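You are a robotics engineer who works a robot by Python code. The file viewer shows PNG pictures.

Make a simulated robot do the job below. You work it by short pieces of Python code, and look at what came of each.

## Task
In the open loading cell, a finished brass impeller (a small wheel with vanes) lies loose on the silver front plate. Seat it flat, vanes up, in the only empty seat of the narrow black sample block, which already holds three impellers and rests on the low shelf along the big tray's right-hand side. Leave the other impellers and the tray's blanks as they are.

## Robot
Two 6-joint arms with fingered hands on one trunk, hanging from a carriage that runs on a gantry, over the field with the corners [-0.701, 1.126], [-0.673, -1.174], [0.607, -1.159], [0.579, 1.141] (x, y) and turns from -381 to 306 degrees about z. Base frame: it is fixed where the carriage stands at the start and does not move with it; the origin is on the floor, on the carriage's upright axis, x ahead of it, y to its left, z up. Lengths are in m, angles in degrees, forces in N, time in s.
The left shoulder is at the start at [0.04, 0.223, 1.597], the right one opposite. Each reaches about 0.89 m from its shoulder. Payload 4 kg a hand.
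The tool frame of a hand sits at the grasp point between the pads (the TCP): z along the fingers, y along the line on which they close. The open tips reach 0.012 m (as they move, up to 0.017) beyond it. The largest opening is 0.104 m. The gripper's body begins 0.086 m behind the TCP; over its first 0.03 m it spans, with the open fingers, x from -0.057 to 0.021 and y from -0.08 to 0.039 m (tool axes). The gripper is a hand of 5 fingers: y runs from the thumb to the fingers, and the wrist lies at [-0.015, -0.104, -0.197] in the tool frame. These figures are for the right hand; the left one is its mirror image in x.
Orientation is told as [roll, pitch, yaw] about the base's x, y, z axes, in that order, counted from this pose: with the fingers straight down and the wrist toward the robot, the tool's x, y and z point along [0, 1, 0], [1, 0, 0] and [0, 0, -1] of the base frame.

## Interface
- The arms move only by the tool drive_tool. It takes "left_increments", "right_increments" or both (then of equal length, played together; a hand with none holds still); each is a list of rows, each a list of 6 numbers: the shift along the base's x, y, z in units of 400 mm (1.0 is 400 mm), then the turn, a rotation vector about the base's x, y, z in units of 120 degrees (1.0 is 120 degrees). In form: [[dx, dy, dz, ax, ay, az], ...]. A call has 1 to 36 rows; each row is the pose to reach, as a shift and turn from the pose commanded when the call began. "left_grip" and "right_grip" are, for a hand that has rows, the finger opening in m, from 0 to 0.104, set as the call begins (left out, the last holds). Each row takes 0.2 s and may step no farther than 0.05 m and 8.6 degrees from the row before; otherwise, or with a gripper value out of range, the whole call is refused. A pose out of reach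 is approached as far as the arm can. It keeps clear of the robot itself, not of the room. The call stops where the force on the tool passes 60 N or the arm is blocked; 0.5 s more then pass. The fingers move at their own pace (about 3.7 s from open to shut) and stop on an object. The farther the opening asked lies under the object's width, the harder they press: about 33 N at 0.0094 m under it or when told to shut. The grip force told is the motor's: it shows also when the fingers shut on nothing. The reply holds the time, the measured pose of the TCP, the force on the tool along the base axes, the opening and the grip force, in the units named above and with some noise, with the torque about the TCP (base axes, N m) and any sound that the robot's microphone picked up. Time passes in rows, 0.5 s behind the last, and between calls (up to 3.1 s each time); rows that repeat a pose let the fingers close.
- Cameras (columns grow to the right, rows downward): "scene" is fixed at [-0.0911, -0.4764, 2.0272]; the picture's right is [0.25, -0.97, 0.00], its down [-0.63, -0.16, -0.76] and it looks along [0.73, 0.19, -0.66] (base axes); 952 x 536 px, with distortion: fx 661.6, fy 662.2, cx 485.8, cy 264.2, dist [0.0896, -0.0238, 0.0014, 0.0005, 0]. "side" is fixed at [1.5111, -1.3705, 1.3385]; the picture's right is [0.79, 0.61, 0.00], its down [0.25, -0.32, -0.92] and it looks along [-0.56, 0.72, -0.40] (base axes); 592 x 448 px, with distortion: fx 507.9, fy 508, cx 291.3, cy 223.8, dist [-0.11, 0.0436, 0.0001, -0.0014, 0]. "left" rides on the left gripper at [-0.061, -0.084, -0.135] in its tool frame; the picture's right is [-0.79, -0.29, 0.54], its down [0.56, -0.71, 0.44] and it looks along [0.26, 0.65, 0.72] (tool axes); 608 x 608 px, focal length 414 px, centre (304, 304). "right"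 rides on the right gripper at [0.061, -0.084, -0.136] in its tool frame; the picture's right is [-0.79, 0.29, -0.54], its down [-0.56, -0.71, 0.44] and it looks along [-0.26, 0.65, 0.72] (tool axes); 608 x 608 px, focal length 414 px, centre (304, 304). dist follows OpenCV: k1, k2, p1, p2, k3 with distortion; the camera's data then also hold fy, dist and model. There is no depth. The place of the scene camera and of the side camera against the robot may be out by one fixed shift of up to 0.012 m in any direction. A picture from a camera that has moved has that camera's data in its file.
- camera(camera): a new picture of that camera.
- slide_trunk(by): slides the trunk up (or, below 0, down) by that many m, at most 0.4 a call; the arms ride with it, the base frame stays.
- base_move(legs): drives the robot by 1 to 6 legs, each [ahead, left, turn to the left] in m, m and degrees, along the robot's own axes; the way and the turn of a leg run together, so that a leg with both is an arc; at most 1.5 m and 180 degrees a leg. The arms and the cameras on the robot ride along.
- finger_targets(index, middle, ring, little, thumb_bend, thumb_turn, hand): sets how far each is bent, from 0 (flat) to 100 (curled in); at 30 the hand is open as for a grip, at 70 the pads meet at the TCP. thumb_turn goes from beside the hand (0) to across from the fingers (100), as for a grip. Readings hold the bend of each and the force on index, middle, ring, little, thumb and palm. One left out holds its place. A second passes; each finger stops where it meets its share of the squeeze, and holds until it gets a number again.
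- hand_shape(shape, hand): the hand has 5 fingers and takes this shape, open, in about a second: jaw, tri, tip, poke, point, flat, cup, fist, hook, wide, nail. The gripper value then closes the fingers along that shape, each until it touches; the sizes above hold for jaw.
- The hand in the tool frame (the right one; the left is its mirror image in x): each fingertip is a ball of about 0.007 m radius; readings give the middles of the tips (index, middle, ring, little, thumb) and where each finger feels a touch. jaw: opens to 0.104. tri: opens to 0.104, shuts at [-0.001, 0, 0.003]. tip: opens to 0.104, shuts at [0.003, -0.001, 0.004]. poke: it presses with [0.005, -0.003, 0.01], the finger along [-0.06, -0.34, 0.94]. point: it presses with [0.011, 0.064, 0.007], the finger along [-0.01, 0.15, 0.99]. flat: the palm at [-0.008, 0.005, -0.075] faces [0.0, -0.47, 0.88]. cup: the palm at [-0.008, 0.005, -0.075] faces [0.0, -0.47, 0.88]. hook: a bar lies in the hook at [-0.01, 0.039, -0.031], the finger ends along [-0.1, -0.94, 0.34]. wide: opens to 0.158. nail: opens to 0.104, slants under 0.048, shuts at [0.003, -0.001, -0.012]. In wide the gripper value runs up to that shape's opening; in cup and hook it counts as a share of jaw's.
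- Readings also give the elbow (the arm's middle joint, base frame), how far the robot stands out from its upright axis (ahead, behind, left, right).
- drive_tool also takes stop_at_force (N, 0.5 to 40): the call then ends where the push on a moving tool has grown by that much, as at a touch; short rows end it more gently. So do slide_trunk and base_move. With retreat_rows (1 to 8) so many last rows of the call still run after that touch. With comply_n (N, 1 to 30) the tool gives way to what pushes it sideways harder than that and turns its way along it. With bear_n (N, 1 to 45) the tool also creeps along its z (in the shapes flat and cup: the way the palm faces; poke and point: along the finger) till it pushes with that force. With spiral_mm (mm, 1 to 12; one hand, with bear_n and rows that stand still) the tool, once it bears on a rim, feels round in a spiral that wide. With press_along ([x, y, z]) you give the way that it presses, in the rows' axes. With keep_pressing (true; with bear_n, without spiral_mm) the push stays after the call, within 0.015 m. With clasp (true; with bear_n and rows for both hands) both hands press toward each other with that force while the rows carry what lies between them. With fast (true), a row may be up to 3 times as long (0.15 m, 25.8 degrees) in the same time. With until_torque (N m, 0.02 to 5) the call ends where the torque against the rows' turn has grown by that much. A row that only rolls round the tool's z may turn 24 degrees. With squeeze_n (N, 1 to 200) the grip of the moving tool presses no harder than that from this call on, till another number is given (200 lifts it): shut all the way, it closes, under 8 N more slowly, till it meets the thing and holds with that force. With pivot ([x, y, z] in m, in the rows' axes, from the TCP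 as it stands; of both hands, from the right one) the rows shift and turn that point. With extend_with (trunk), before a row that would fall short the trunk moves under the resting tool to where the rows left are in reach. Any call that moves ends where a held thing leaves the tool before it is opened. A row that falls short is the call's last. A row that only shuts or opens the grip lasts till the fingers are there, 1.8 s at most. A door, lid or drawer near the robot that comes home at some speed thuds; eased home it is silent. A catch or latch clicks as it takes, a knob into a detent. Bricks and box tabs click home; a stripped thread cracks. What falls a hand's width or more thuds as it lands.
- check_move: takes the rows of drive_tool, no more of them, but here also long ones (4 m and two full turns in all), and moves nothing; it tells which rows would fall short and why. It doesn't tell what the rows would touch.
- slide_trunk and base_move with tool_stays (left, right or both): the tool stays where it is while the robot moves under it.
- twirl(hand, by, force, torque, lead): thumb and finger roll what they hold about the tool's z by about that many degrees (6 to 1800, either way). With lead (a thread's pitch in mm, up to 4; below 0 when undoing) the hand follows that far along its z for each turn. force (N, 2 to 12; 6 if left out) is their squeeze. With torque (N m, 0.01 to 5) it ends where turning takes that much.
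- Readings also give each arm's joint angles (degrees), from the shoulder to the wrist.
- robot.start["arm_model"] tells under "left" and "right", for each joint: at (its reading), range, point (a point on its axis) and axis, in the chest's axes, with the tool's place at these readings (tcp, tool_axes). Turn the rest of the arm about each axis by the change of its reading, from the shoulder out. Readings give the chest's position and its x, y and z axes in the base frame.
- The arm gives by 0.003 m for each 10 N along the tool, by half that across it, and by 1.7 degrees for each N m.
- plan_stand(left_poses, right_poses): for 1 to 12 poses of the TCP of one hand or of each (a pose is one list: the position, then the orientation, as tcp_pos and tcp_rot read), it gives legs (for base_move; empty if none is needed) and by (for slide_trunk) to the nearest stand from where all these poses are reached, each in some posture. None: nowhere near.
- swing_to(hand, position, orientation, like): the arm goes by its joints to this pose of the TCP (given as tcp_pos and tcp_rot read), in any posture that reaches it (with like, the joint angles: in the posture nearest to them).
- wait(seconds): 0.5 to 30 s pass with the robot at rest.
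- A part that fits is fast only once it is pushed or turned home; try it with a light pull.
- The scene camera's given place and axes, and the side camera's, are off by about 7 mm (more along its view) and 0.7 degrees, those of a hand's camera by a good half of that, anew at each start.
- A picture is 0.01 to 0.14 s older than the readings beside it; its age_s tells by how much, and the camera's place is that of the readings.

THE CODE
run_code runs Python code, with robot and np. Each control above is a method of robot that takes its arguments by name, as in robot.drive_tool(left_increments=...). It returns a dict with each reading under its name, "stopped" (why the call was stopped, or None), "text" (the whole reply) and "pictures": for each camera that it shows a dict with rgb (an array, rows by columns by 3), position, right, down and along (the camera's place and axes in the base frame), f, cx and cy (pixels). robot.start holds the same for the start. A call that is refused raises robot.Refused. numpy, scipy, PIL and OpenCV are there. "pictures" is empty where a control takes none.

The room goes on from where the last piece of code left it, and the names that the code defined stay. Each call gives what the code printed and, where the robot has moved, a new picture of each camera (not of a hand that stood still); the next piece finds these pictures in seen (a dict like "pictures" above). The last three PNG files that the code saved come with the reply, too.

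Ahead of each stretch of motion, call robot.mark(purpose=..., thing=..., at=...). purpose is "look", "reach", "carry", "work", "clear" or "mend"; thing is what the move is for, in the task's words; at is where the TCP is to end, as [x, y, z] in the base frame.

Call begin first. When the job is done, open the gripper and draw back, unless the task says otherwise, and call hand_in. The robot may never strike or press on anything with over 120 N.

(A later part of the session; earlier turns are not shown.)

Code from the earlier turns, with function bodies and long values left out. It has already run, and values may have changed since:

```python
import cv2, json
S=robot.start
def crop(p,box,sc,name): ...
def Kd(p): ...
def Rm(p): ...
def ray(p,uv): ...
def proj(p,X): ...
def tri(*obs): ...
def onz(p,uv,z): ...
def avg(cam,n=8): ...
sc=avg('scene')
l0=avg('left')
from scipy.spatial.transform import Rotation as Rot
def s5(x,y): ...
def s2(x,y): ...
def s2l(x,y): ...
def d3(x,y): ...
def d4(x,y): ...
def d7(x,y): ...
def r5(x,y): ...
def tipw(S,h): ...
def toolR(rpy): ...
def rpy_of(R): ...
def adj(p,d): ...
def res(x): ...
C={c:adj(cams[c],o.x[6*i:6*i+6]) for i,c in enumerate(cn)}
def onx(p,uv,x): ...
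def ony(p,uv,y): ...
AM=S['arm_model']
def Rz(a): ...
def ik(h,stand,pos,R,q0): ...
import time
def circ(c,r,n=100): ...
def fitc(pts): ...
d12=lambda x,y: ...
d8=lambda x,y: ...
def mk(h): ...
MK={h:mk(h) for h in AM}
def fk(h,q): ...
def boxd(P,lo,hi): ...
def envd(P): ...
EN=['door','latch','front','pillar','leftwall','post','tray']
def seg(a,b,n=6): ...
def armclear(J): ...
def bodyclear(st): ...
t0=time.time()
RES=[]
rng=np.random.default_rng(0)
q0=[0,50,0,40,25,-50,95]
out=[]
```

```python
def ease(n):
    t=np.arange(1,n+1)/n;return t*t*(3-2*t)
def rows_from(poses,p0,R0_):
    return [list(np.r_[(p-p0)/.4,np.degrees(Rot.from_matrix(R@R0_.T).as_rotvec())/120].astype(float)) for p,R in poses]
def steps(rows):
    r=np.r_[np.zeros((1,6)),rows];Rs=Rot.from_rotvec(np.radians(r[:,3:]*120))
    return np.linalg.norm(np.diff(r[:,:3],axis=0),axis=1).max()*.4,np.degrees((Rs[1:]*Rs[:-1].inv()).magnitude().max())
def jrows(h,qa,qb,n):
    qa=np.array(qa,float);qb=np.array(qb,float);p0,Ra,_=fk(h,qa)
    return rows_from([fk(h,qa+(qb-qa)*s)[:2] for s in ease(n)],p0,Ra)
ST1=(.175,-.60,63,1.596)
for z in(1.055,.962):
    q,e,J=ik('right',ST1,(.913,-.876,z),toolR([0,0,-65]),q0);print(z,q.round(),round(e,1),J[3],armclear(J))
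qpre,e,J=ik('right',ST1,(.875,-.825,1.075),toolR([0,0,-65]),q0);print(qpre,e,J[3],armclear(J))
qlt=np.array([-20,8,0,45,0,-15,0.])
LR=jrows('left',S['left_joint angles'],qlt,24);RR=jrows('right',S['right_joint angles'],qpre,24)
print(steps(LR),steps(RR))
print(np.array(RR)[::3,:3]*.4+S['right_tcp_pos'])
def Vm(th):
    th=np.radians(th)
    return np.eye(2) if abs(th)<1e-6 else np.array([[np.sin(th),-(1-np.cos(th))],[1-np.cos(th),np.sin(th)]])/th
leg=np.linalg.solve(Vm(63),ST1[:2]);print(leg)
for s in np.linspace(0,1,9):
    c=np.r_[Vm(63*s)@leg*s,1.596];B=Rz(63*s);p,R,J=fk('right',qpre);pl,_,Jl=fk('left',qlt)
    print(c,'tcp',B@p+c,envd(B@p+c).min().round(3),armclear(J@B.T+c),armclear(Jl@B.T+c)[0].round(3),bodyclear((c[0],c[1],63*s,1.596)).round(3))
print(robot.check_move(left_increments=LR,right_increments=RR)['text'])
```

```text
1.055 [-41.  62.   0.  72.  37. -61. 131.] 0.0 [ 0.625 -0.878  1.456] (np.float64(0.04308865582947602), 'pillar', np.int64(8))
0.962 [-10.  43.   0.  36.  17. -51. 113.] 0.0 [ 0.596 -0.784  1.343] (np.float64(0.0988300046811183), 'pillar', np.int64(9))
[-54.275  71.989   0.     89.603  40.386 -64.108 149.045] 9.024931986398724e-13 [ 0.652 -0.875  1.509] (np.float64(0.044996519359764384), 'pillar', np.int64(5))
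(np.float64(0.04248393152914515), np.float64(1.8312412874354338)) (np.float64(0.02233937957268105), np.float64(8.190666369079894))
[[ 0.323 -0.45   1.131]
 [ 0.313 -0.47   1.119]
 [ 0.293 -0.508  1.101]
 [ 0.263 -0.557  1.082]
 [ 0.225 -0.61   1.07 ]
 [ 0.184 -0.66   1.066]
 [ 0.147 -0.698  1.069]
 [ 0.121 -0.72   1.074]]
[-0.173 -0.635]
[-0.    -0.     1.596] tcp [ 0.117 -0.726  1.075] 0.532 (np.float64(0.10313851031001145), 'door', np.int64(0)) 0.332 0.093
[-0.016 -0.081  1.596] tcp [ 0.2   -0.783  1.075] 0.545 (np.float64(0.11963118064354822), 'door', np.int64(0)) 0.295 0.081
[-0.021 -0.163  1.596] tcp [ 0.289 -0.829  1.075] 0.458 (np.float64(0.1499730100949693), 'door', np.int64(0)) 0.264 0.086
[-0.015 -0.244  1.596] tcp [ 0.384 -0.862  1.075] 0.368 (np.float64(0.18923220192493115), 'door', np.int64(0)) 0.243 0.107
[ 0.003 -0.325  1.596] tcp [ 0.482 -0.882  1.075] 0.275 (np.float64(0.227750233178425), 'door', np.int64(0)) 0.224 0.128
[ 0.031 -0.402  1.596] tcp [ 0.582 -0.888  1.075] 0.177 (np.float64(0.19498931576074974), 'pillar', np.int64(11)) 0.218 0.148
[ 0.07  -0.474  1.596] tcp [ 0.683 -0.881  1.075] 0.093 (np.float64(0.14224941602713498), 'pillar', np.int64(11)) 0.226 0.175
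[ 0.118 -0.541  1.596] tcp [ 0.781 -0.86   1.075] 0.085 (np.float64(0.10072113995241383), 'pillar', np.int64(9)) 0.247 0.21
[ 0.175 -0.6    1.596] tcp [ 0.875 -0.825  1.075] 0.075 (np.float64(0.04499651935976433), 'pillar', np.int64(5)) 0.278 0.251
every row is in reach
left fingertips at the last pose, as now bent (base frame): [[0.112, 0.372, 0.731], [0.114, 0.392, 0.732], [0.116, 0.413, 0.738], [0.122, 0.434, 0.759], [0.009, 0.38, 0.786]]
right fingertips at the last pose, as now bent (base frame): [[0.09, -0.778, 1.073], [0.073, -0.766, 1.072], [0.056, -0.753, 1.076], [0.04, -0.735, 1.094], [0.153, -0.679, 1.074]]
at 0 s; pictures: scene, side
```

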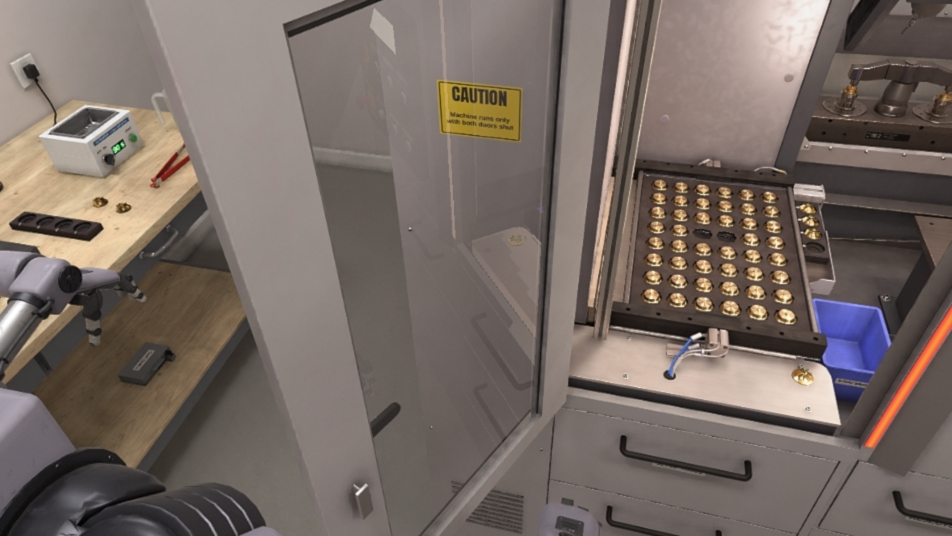

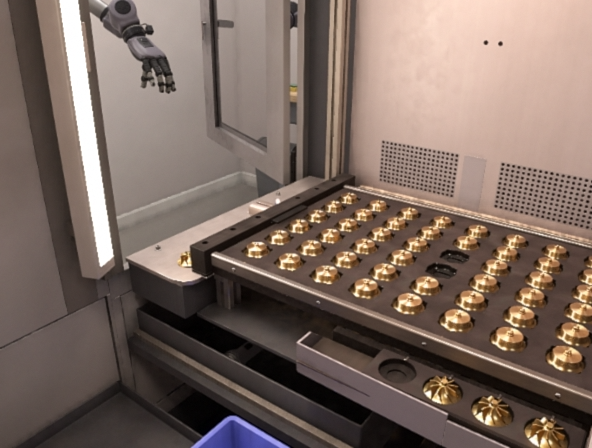

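```python
qpre,e,J=ik('right',ST1,(.88,-.785,1.06),toolR([0,0,-55]),q0);print(qpre,e,J[3],armclear(J))
LR=jrows('left',S['left_joint angles'],qlt,22);RR=jrows('right',S['right_joint angles'],qpre,22)
print(steps(LR),steps(RR))
robot.mark(purpose='reach',thing='loose brass impeller',at=[.913,-.876,.965])
r=robot.hand_shape(shape='tri',hand='right')
r=robot.drive_tool(left_increments=LR,right_increments=RR,right_grip=.056)
print(r['text'])
```

```text
[-40.989  60.484   0.     87.428  26.897 -69.615 134.263] 6.245501743793747e-13 [ 0.619 -0.88   1.448] (np.float64(0.0663370216390018), 'pillar', np.int64(7))
(np.float64(0.046341043961051154), np.float64(1.9969418522174347)) (np.float64(0.022516225521123832), np.float64(8.15135785969716))
clock: 5.8
left_tcp_pos: [0.061, 0.3817, 0.7601]
left_tcp_rot: [8.5, 26.6, 1.3]
left_contact_force: [0.1, 0.1, -0.9]
left_wrist_torque: [0.03, 0.01, -0.03]
left_width: 0.1041
left_grasp_force: 0.0
left_shape: jaw
left_bend: [30.0, 30.0, 30.0, 30.0, 30.0, 98.0]
left_finger forces: [0.0, 0.1, 0.0, 0.0, 0.1, 0.1]
left_fingertips: [[-0.0106, 0.0583, 0.0028], [0.0098, 0.0588, 0.0036], [0.0309, 0.0591, 0.0004], [0.0546, 0.0547, -0.018], [-0.0001, -0.0598, 0.0018]]
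left_joint angles: [-20.3, 8.1, 0.0, 45.2, 0.3, -14.7, 0.1]
left_elbow: [-0.0477, 0.2731, 1.2634]
right_tcp_pos: [0.1539, -0.7099, 1.0607]
right_tcp_rot: [0.0, 0.1, -117.9]
right_contact_force: [-0.5, 0.1, 0.3]
right_wrist_torque: [0.03, -0.01, -0.02]
right_width: 0.0569
right_grasp_force: 0.1
right_shape: tri
right_bend: [48.0, 48.0, 95.0, 96.0, 48.0, 100.0]
right_finger forces: [0.0, 0.0, 0.0, 0.0, 0.0, 0.1]
right_fingertips: [[0.0085, 0.0353, 0.0042], [-0.0101, 0.0352, 0.0043], [-0.0255, -0.0068, -0.0553], [-0.0425, -0.0104, -0.0615], [0.0001, -0.0358, 0.0026]]
right_joint angles: [-41.8, 61.0, 0.0, 87.9, 27.3, -69.2, 134.9]
right_elbow: [-0.0487, -0.5244, 1.4494]
left joints allow a turn about the tool's z of: [0.0, 0.0]
right joints allow a turn about the tool's z of: [90.0, -50.0]
trunk travel left (down, up): [-0.77, 0.03]
robot x, y, heading: [0.001, -0.0004, -0.1]
stands out: [0.288, 0.128, 0.442, 0.77]
chest position: [-0.0005, -0.0008, 1.5963]
chest axes: [[1.0, 0.0, -0.0001], [0.0, 1.0, 0.0], [0.0001, 0.0, 1.0]]
at 6 s; pictures: scene, right, left, side
```

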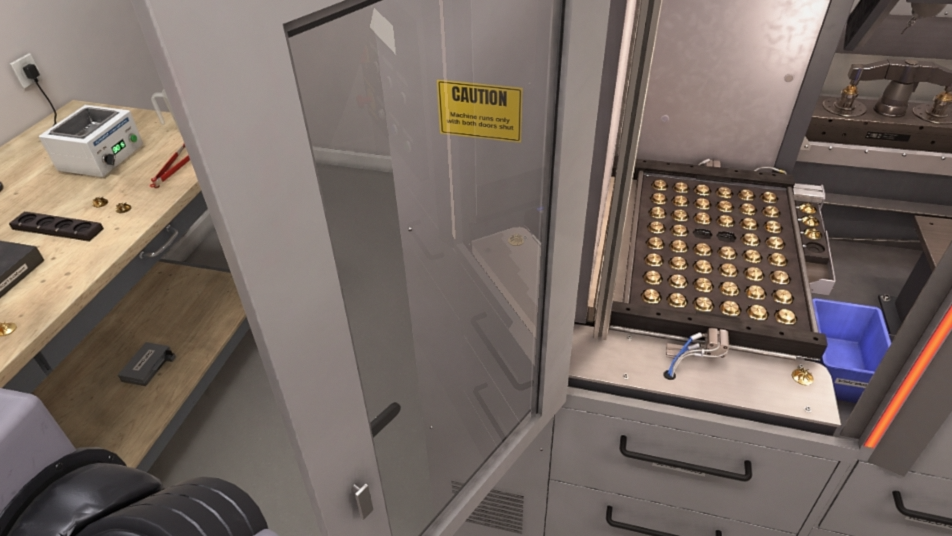

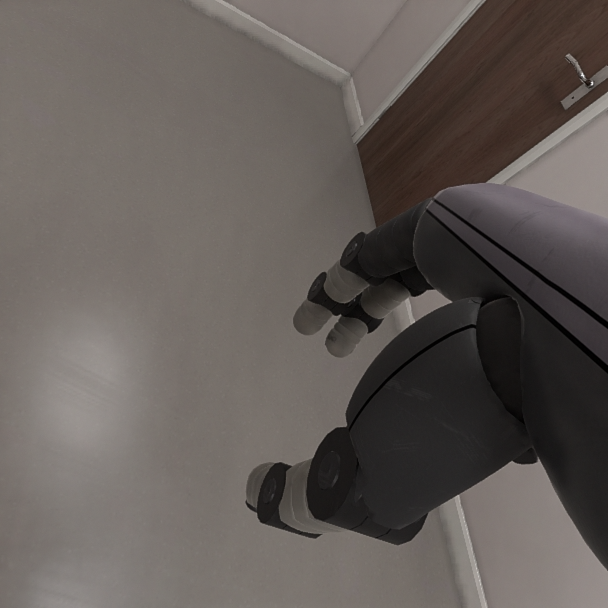

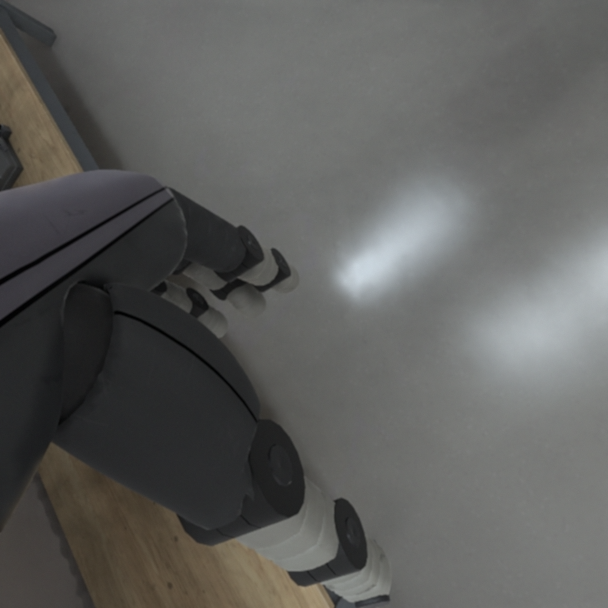

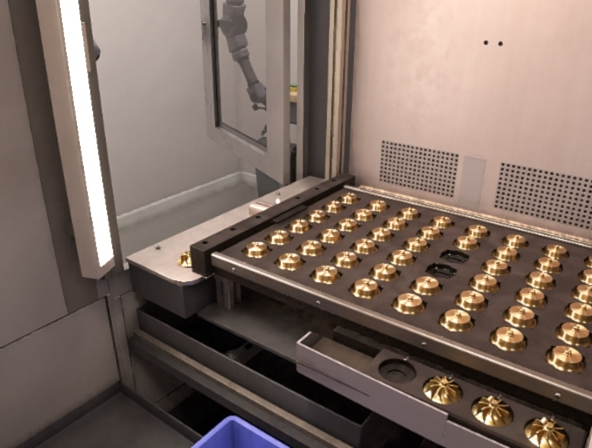

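```python
r=robot.base_move(legs=[[float(leg[0]),float(leg[1]),63.0]])
def show(r):
    print('\n'.join(l for l in r['text'].split('\n') if not l.startswith('left')));print('stopped',r['stopped'])
show(r);print(r['left_tcp_pos'],r['left_elbow'])
```

```text
clock: 9.6
right_tcp_pos: [0.8836, -0.7515, 1.0607]
right_tcp_rot: [0.0, 0.2, -53.3]
right_contact_force: [-0.7, -0.2, 0.2]
right_wrist_torque: [0.05, -0.01, 0.01]
right_width: 0.0569
right_grasp_force: 0.1
right_shape: tri
right_bend: [48.0, 48.0, 95.0, 96.0, 48.0, 100.0]
right_finger forces: [0.1, 0.1, 0.2, 0.0, 0.1, 0.0]
right_fingertips: [[0.0085, 0.0353, 0.0042], [-0.0101, 0.0352, 0.0043], [-0.0255, -0.0068, -0.0553], [-0.0425, -0.0104, -0.0615], [0.0001, -0.0358, 0.0026]]
right_joint angles: [-41.6, 60.9, 0.0, 87.9, 27.3, -69.2, 134.7]
right_elbow: [0.6276, -0.8574, 1.4511]
trunk travel left (down, up): [-0.77, 0.03]
robot x, y, heading: [0.172, -0.5868, 64.8]
stands out: [0.288, 0.127, 0.442, 0.771]
chest position: [0.1752, -0.5885, 1.597]
chest axes: [[0.4272, 0.9042, 0.0], [-0.9042, 0.4272, -0.0001], [-0.0001, 0.0, 1.0]]
cut short: leg 1
stopped None
[-0.1434, -0.3694, 0.7609] [-0.0895, -0.5183, 1.2672]
at 10 s; pictures: scene, right, left, side
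```

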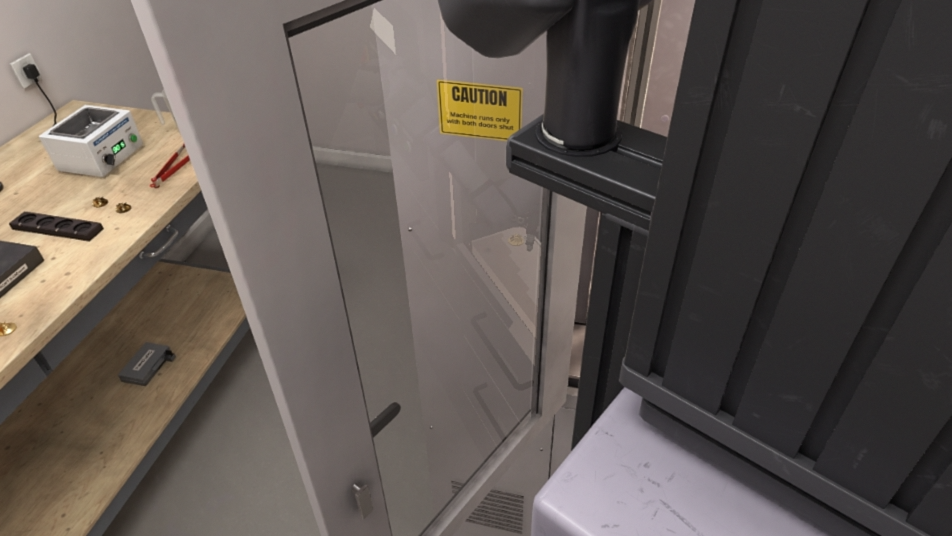

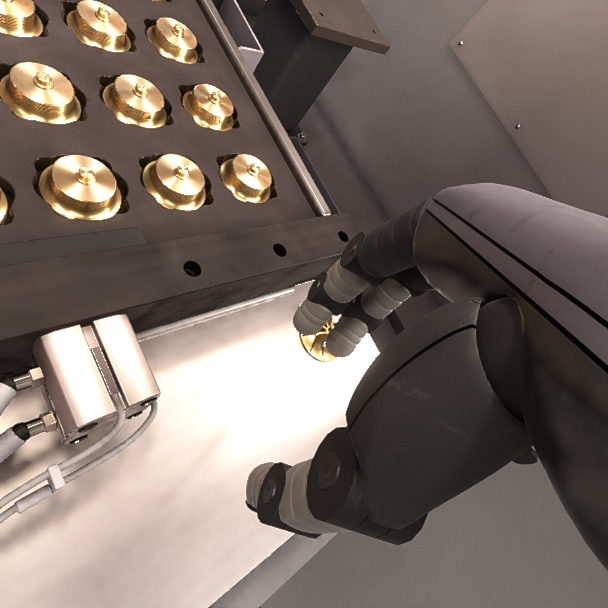

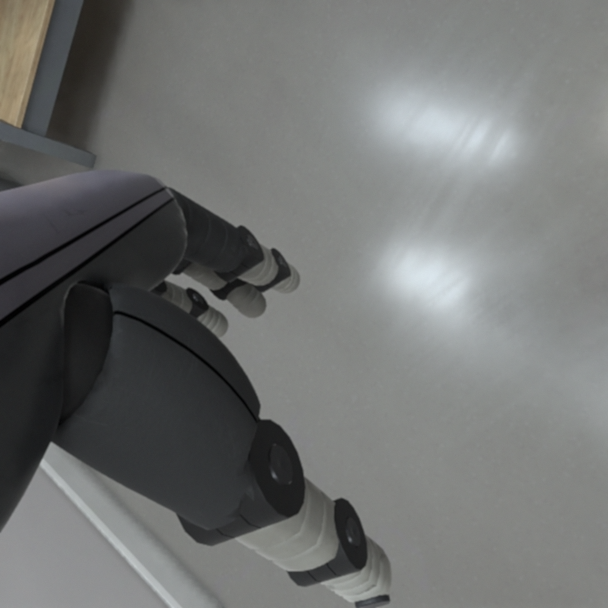

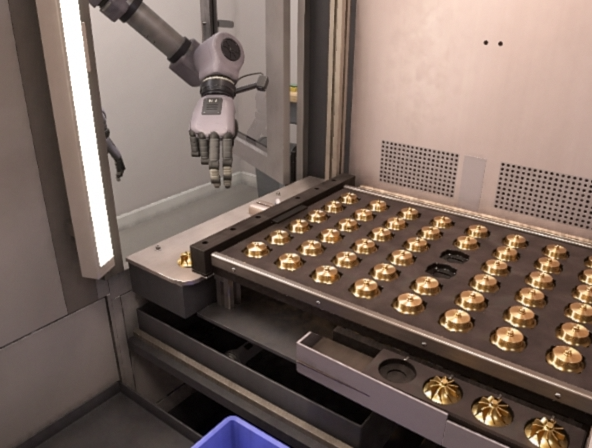

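```python
R1=r;r1=avg('right');sd1=avg('side');sc1=avg('scene',3)
c=np.array(r['chest position']);B=np.array(r['chest axes'])
def onplane(p,uv,p0,n):
    o,v=ray(p,uv);return o+v*((p0-o)@n)/(v@n)
for nm,uv,off in [('neck',(578,135),0),('brk end',(508,140),.02),('brk end0',(525,128),0),('head',(440,10),0),('head',(440,10),.04),('head',(440,10),-.04),('chin',(497,57),0),('col',(622,370),.06),('trunk',(535,495),.12)]:
    X=onplane(C['sc'],uv,c+B[1]*off,B[1]);print(nm,B@(X-c),X[2])
print('cam in robot',B@(r1['position']-c))
np.set_printoptions(precision=4)
for uv in [(343,236),(279,250),(192,269)]:print(onz(r1,uv,1.006))
print(onz(r1,(322,340),.947))
print(proj(C['sd'],tipw(r,'right')))
crop(r1,(170,210,400,380),6,'a.png');crop(sd1,(150,20,290,210),7,'b.png')
```

```text
neck [ 0.161 -0.     0.235] 1.8316694479138564
brk end [0.198 0.02  0.227] 1.824255738213448
brk end0 [0.2   0.    0.226] 1.8228277139729658
head [0.268 0.    0.283] 1.8800703831559245
head [0.23  0.04  0.303] 1.9003031256026826
head [ 0.306 -0.04   0.263] 1.859837640709166
chin [0.223 0.    0.266] 1.8626477305915408
col [0.082 0.06  0.137] 1.7337722996443914
trunk [0.097 0.12  0.066] 1.6634397906631526
cam in robot [ 0.249 -0.666 -0.4  ]
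[ 0.9728 -0.895   1.006 ]
[ 0.9714 -0.8282  1.006 ]
[ 0.9701 -0.7627  1.006 ]
[ 0.9123 -0.8795  0.947 ]
[[225.5573 184.1486]
 [214.9649 184.1187]
 [208.1385 144.5135]
 [198.7963 140.5798]
 [226.1152 170.5284]]
at 10 s; pictures: a.png, b.png
```

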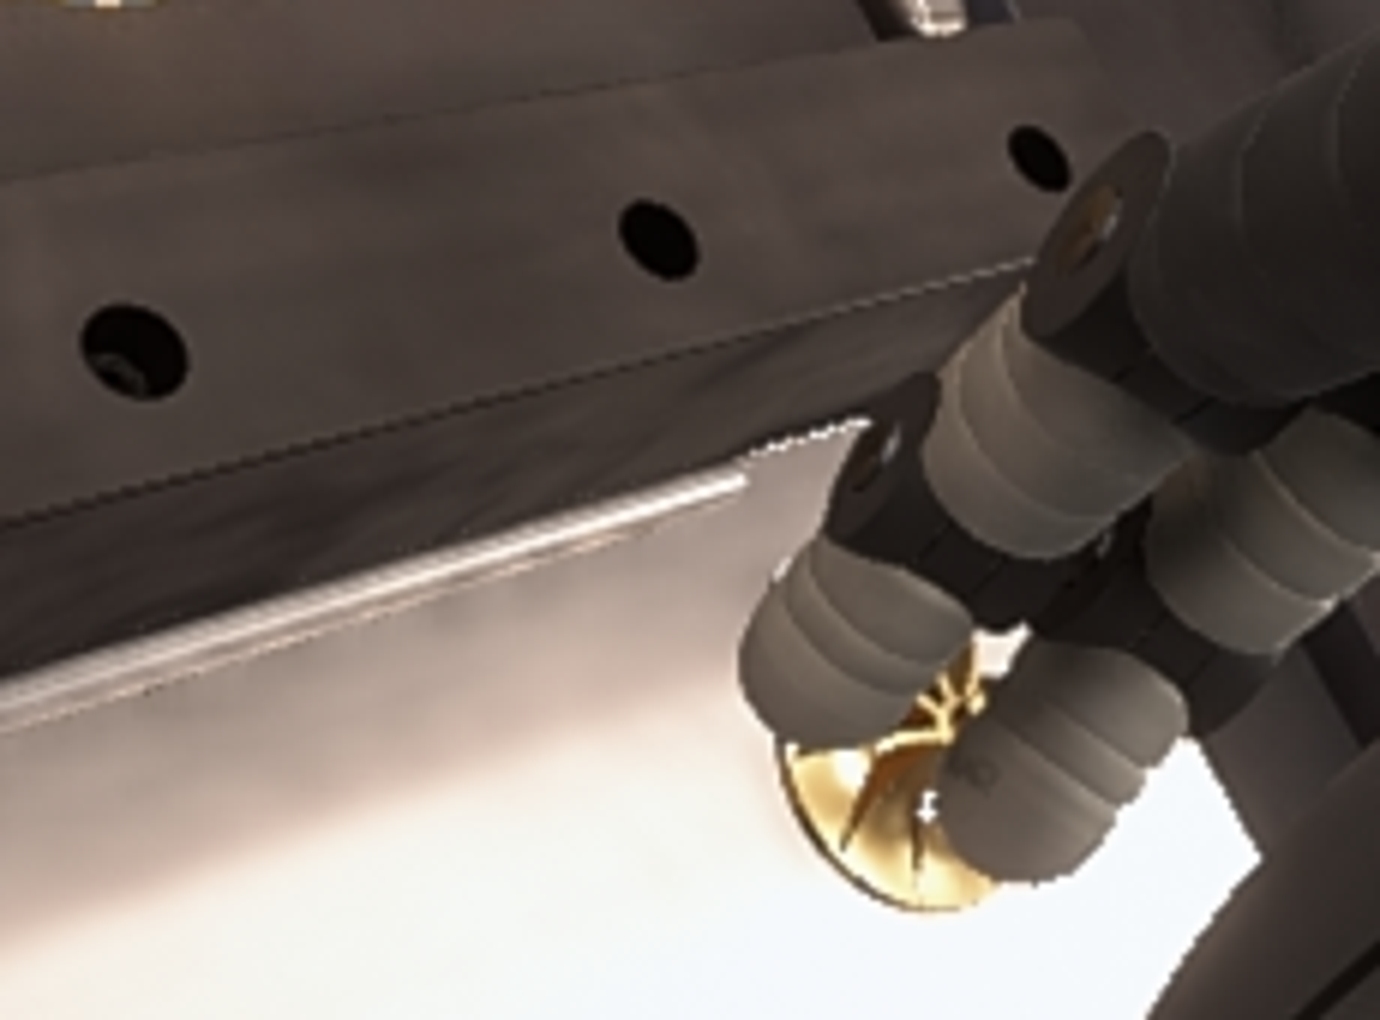

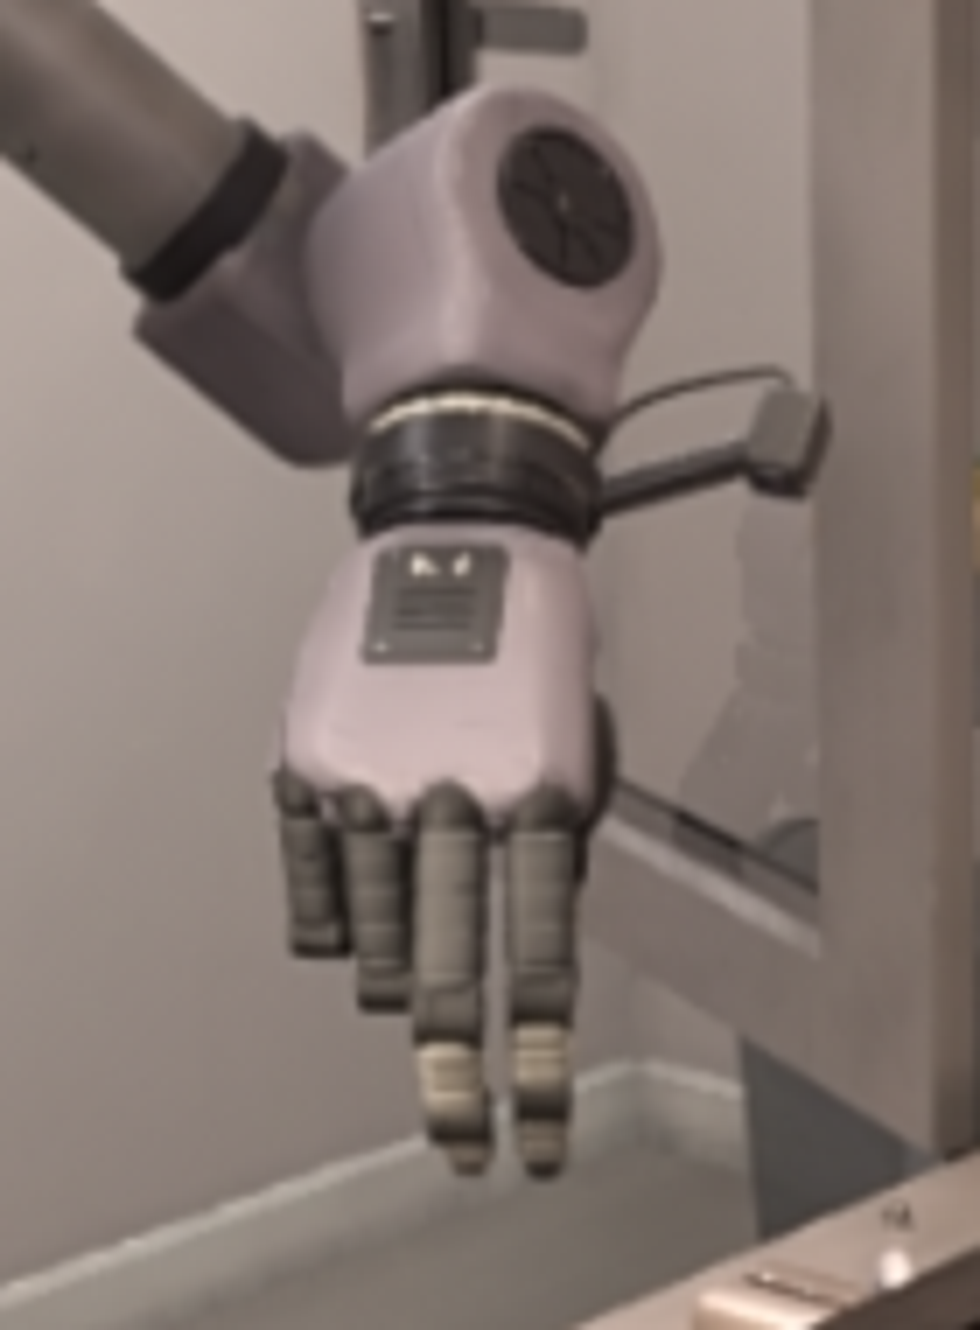

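```python
def cropg(p,box,s,name,g=.6):
    q=dict(p);q['rgb']=(255*(p['rgb']/255.)**g).astype(np.uint8);crop(q,box,s,name)
cropg(sc,(790,340,952,500),7,'a.png');cropg(sd1,(30,180,190,380),6,'b.png');cropg(sd1,(0,0,300,200),4,'c.png')
```

```text
at 10 s; pictures: a.png, b.png, c.png
```

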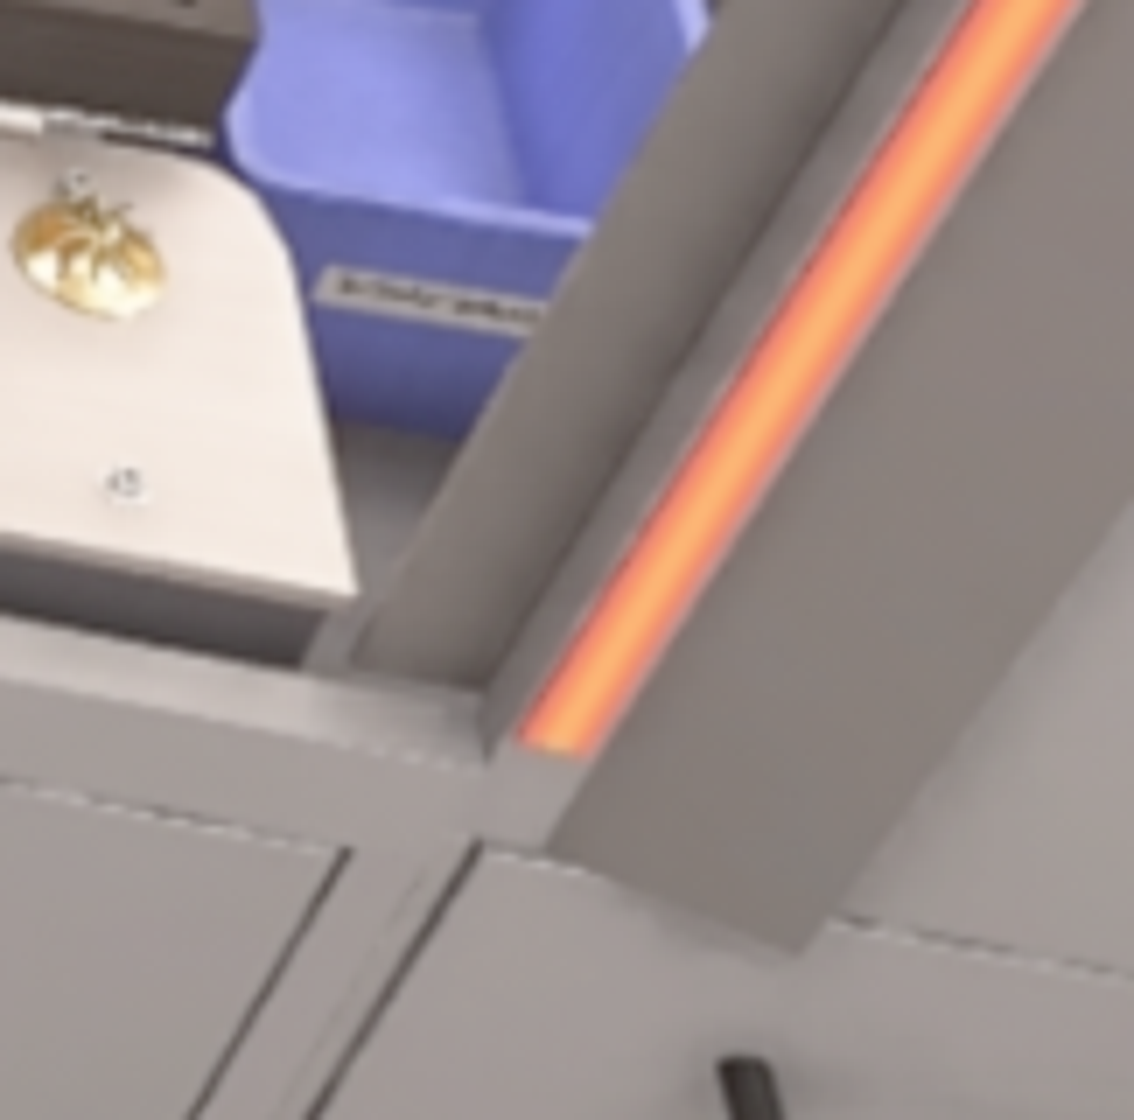

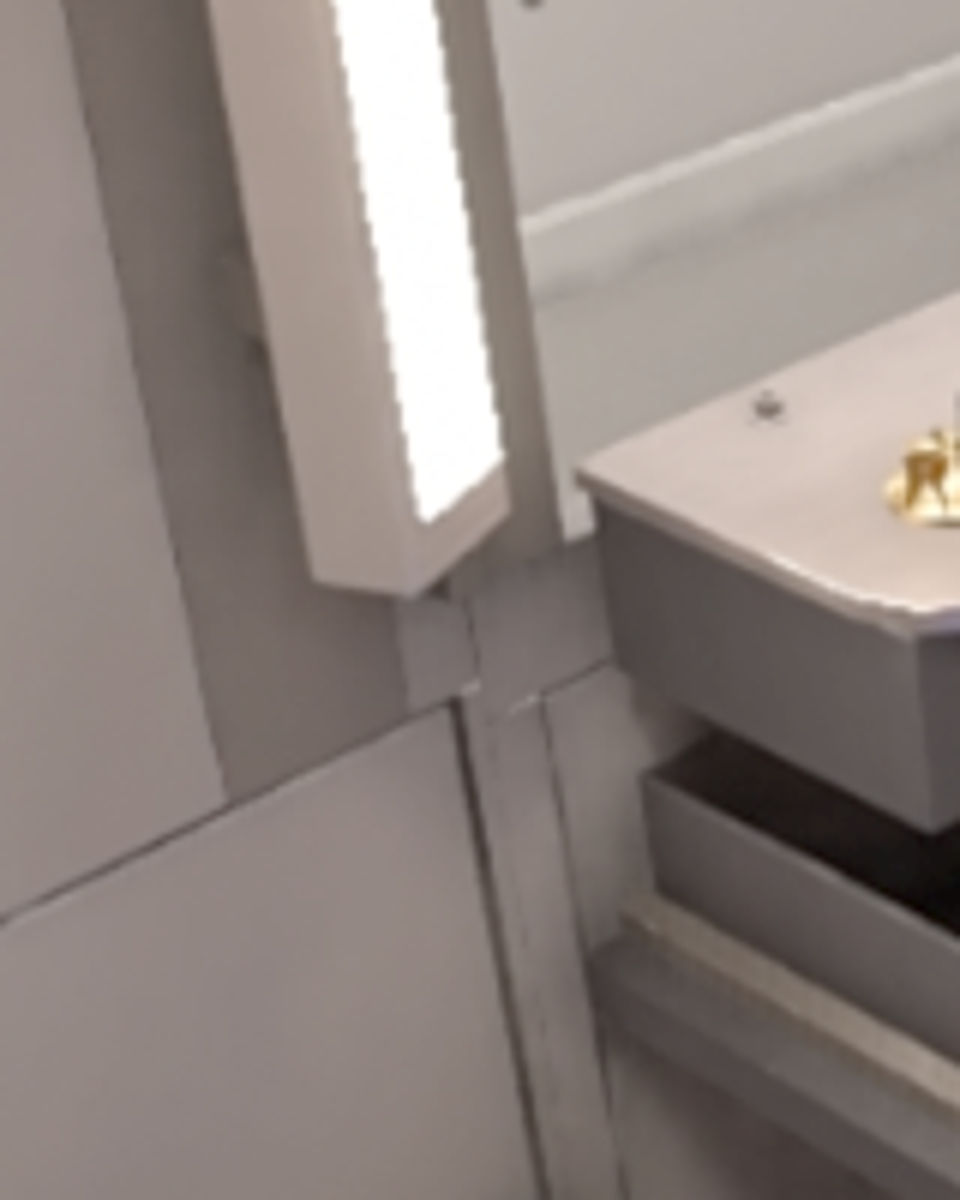

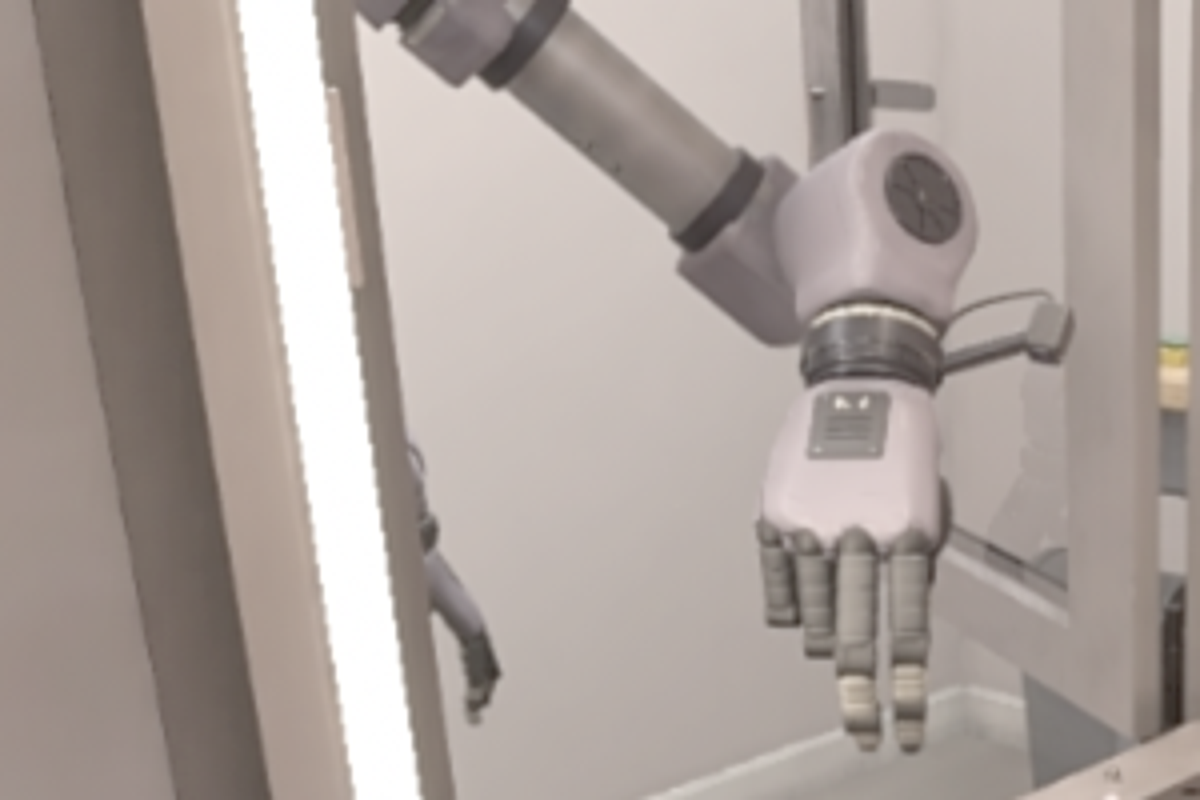

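```python
s7=lambda x,y:np.array([790+x/7-.5,340+y/7-.5]);d6=lambda x,y:np.array([30+x/6-.5,180+y/6-.5])
print('jamb',tri((C['sc'],s7(352,668)),(C['sd'],d6(562,543))))
print('drawer corner',tri((C['sc'],s7(478,845)),(C['sd'],d6(452,703))))
for z in(.86,.88):print(z,[onz(C['sc'],s7(*u),z) for u in[(478,845),(548,850),(803,957),(830,917)]])
for x in(.84,.86,.88):print(x,[onx(C['sd'],d6(*u),x) for u in[(312,580),(412,598),(510,515)]])
def envd(P):
    P=np.atleast_2d(P);a=np.array([.757,-.417]);b=np.array([.228,-.179]);u=(b-a)/np.linalg.norm(b-a);n=np.array([u[1],-u[0]])
    L=np.c_[(P[:,:2]-a)@u,(P[:,:2]-a)@n,P[:,2]]
    pil=np.minimum(boxd(P,(.80,-3,0),(.825,-.933,2.2)),boxd(P,(.77,-3,0),(.89,-.968,2.2)))
    return np.array([boxd(L,(0,0,.92),(.58,.035,2.1)),boxd(L,(.38,-.035,1.23),(.54,.09,1.32)),boxd(P,(.73,-3,0),(2,.4,.95)),pil,boxd(P,(.76,-.42,0),(2,.4,2.2)),boxd(P,(.92,-.485,0),(.96,-.42,2.2)),boxd(P,(.92,-.91,0),(1.56,-.42,1.015))])
def armclear(J):
    Pp=np.r_[seg(J[1],J[3],11),seg(J[3],J[5],11)];r=np.r_[np.interp(np.arange(11),[0,3,6,10],[.09,.07,.07,.08]),np.interp(np.arange(11),[0,4,10],[.08,.055,.055])]
    D=envd(Pp)-r;i=np.unravel_index(D.argmin(),D.shape);return round(float(D.min()),3),EN[i[0]],int(i[1])
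def bodyclear(st):
    c=np.array([st[0],st[1],st[3]]);Pp=np.array([[0,0,0],[.0,.1,0],[.0,-.1,0],[.04,.223,0],[.04,-.223,0],[.19,0,.35]])@Rz(st[2]).T+c
    return round(float((envd(Pp)-np.array([.14,.13,.13,.09,.09,.098])).min()),3)
from scipy.optimize import minimize
for yaw in(-30,-40,-50):
  out=[]
  for hd in(40,48,56,65,72):
   for x in(.44,.46,.48,.50,.52):
    for y in(-.62,-.635,-.65,-.665,-.68):
     for zt in(1.596,1.55,1.50):
      st=(x,y,hd,zt);bc=bodyclear(st)
      if bc<.02 or bc>.075: continue
      b=ik('right',(x,y,hd,zt-.055),(1.331,-.938,.982),toolR([0,0,yaw]),q0)
      if b[1]>.5 or b[0][3]<24: continue
      a=ik('right',st,(1.331,-.938,1.05),toolR([0,0,yaw]),b[0])
      if a[1]>.5: continue
      out.append((min(armclear(a[2])[0],armclear(b[2])[0],bc),st,a[0].round(),b[0].round(),bc,armclear(a[2])))
  print(yaw)
  for q in sorted(out,key=lambda r:-r[0])[:8]:print(*q)
```

```text
jamb (array([ 0.8086, -0.936 ,  0.9203]), [np.float64(0.0006171419432575119), np.float64(0.0006171419432575778)])
drawer corner (array([ 0.7931, -0.9745,  0.8775]), [np.float64(0.0038201008683522147), np.float64(0.0038201008683521886)])
0.86 [array([ 0.8048, -0.9855,  0.86  ]), array([ 0.8081, -1.0034,  0.86  ]), array([ 0.7904, -1.062 ,  0.86  ]), array([ 0.8055, -1.0715,  0.86  ])]
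0.88 [array([ 0.7893, -0.9768,  0.88  ]), array([ 0.7925, -0.9944,  0.88  ]), array([ 0.7751, -1.052 ,  0.88  ]), array([ 0.79  , -1.0613,  0.88  ])]
0.84 [array([ 0.84  , -1.0294,  0.9609]), array([ 0.84  , -1.0024,  0.9433]), array([ 0.84  , -0.9693,  0.9546])]
0.86 [array([ 0.86  , -1.0395,  0.9725]), array([ 0.86  , -1.0133,  0.9555]), array([ 0.86  , -0.9812,  0.9664])]
0.88 [array([ 0.88  , -1.0496,  0.9842]), array([ 0.88  , -1.0242,  0.9677]), array([ 0.88  , -0.9931,  0.9782])]
-30
0.056 (0.44, -0.65, 72, 1.5) [-45.  70.   0.  39.  73. -26.  71.] [-33.  67.   0.  32.  70. -28.  62.] 0.056 (0.064, 'pillar', 10)
0.054 (0.46, -0.665, 72, 1.55) [-34.  63.   0.  37.  57. -27.  75.] [-22.  60.   0.  27.  57. -27.  64.] 0.061 (0.054, 'pillar', 10)
0.05 (0.44, -0.665, 72, 1.5) [-49.  71.   0.  44.  70. -25.  78.] [-38.  68.   0.  38.  67. -28.  71.] 0.069 (0.05, 'pillar', 10)
0.045 (0.5, -0.665, 72, 1.596) [-38.  57.   0.  43.  42. -24.  91.] [-31.  55.   0.  36.  43. -24.  83.] 0.045 (0.046, 'pillar', 10)
0.042 (0.48, -0.665, 72, 1.55) [-51.  65.   0.  50.  50. -23.  96.] [-43.  62.   0.  45.  50. -25.  90.] 0.053 (0.042, 'pillar', 10)
0.042 (0.5, -0.665, 72, 1.55) [-62.  68.   0.  57.  41. -20. 116.] [-55.  64.   0.  54.  41. -22. 108.] 0.045 (0.047, 'pillar', 9)
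0.039 (0.46, -0.68, 72, 1.55) [-36.  63.   0.  41.  54. -28.  81.] [-27.  60.   0.  34.  53. -28.  73.] 0.075 (0.039, 'pillar', 10)
0.039 (0.48, -0.65, 72, 1.55) [-49.  64.   0.  47.  53. -22.  91.] [-42.  62.   0.  42.  53. -23.  84.] 0.039 (0.051, 'pillar', 10)
-40
0.058 (0.44, -0.665, 72, 1.5) [-41.  70.   0.  41.  65. -35.  84.] [-29.  66.   0.  33.  60. -37.  77.] 0.069 (0.058, 'pillar', 10)
0.056 (0.46, -0.665, 72, 1.5) [-66.  77.   0.  54.  68. -25. 106.] [-54.  72.   0.  50.  63. -30.  99.] 0.061 (0.069, 'pillar', 9)
0.052 (0.46, -0.68, 72, 1.55) [-30.  63.   0.  38.  51. -36.  86.] [-19.  59.   0.  28.  48. -35.  78.] 0.075 (0.052, 'pillar', 10)
0.05 (0.48, -0.665, 72, 1.55) [-46.  65.   0.  49.  52. -32. 100.] [-38.  62.   0.  44.  49. -33.  94.] 0.053 (0.05, 'pillar', 10)
0.047 (0.46, -0.65, 72, 1.5) [-63.  75.   0.  51.  69. -26. 101.] [-52.  71.   0.  47.  64. -30.  94.] 0.047 (0.073, 'pillar', 10)
0.046 (0.5, -0.68, 72, 1.596) [-35.  58.   0.  44.  40. -34.  99.] [-27.  55.   0.  38.  39. -33.  93.] 0.058 (0.046, 'pillar', 10)
0.045 (0.5, -0.665, 72, 1.596) [-34.  57.   0.  41.  42. -32.  96.] [-26.  55.   0.  34.  41. -31.  89.] 0.045 (0.057, 'pillar', 10)
0.045 (0.5, -0.665, 72, 1.55) [-59.  69.   0.  58.  48. -29. 116.] [-51.  65.   0.  54.  46. -31. 110.] 0.045 (0.056, 'pillar', 9)
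-50
0.061 (0.46, -0.665, 72, 1.5) [-54.  75.   0.  51.  68. -38. 105.] [-44.  70.   0.  46.  61. -41. 100.] 0.061 (0.069, 'pillar', 9)
0.058 (0.5, -0.68, 72, 1.596) [-28.  57.   0.  40.  41. -42. 101.] [-19.  54.   0.  31.  38. -40.  95.] 0.058 (0.062, 'pillar', 10)
0.053 (0.46, -0.68, 72, 1.5) [-56.  76.   0.  53.  67. -38. 108.] [-45.  71.   0.  49.  60. -42. 103.] 0.075 (0.06, 'pillar', 9)
0.053 (0.48, -0.665, 72, 1.55) [-38.  64.   0.  45.  52. -41. 102.] [-30.  61.   0.  39.  48. -42.  96.] 0.053 (0.062, 'pillar', 10)
0.051 (0.48, -0.68, 72, 1.55) [-39.  65.   0.  48.  51. -43. 104.] [-31.  62.   0.  42.  47. -43.  99.] 0.067 (0.051, 'pillar', 9)
0.05 (0.5, -0.68, 65, 1.596) [-11.  54.   0.  38.  29. -48.  94.] [ -4.  52.   0.  29.  25. -44.  90.] 0.057 (0.05, 'pillar', 10)
0.05 (0.52, -0.68, 72, 1.596) [-40.  59.   0.  52.  41. -42. 113.] [-34.  56.   0.  46.  38. -42. 108.] 0.05 (0.051, 'pillar', 9)
0.05 (0.52, -0.68, 72, 1.55) [-66.  74.   0.  66.  51. -35. 131.] [-57.  68.   0.  62.  48. -39. 124.] 0.05 (0.071, 'pillar', 8)
at 10 s; pictures: none, as the robot has not moved
```

```python
def stand_of(r):
    c=r['chest position'];a=r['chest axes'][0];return (c[0],c[1],np.degrees(np.arctan2(a[1],a[0])),c[2])
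def line_rows(r,pos,rpy,n,hold=0):
    p0=np.array(r['right_tcp_pos']);Ra=toolR(r['right_tcp_rot']);rv=Rot.from_matrix(toolR(rpy)@Ra.T).as_rotvec()
    rows=[list(np.r_[(np.array(pos)-p0)*s/.4,np.degrees(rv)*s/120].astype(float)) for s in ease(n)]
    return rows+[rows[-1]]*hold
for z in(.995,.958,1.05):
    q,e,J=ik('right',stand_of(r),(.911,-.879,z),toolR([0,0,-75]),q0);print(z,q.round(),round(e,1),armclear(J))
rows=line_rows(r,(.911,-.879,.997),(0,0,-75),10)
print(steps(rows))
r=robot.drive_tool(right_increments=rows,right_grip=.050);show(r)
R2=r;r2=avg('right');sd2=avg('side')
crop(r2,(160,300,400,540),5,'a.png');crop(sd2,(120,150,260,300),7,'b.png')
```

```text
0.995 [-20.  49.   0.  47.  29. -61. 122.] 0.0 (0.09, 'pillar', 18)
0.958 [  3.  42.   0.  15.  19. -47. 111.] 1.5 (0.095, 'tray', 21)
1.05 [-40.  61.   0.  67.  43. -63. 134.] 0.0 (0.071, 'pillar', 17)
(np.float64(0.021480251134472342), np.float64(3.2117347682750657))
clock: 12.0
right_tcp_pos: [0.9134, -0.8779, 0.9976]
right_tcp_rot: [0.3, 0.2, -74.8]
right_contact_force: [1.7, 0.7, 0.2]
right_wrist_torque: [0.0, 0.03, -0.01]
right_width: 0.0485
right_grasp_force: 0.1
right_shape: tri
right_bend: [51.0, 51.0, 95.0, 96.0, 51.0, 100.0]
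right_finger forces: [0.1, 0.0, 0.0, 0.0, 0.0, 0.1]
right_fingertips: [[0.0085, 0.0325, 0.0035], [-0.0098, 0.0315, 0.0044], [-0.0255, -0.0068, -0.0553], [-0.0425, -0.0104, -0.0615], [0.0001, -0.033, 0.0027]]
right_joint angles: [-20.9, 49.3, 0.0, 48.1, 29.8, -60.7, 122.8]
right_elbow: [0.6085, -0.8079, 1.377]
right joints allow a turn about the tool's z of: [10.0, -60.0]
trunk travel left (down, up): [-0.77, 0.03]
robot x, y, heading: [0.1722, -0.5871, 64.8]
stands out: [0.288, 0.115, 0.442, 0.84]
chest position: [0.1754, -0.5887, 1.597]
chest axes: [[0.427, 0.9043, 0.0], [-0.9043, 0.427, 0.0], [0.0, 0.0, 1.0]]
stopped None
at 12 s; pictures: scene, right, side, a.png, b.png
```

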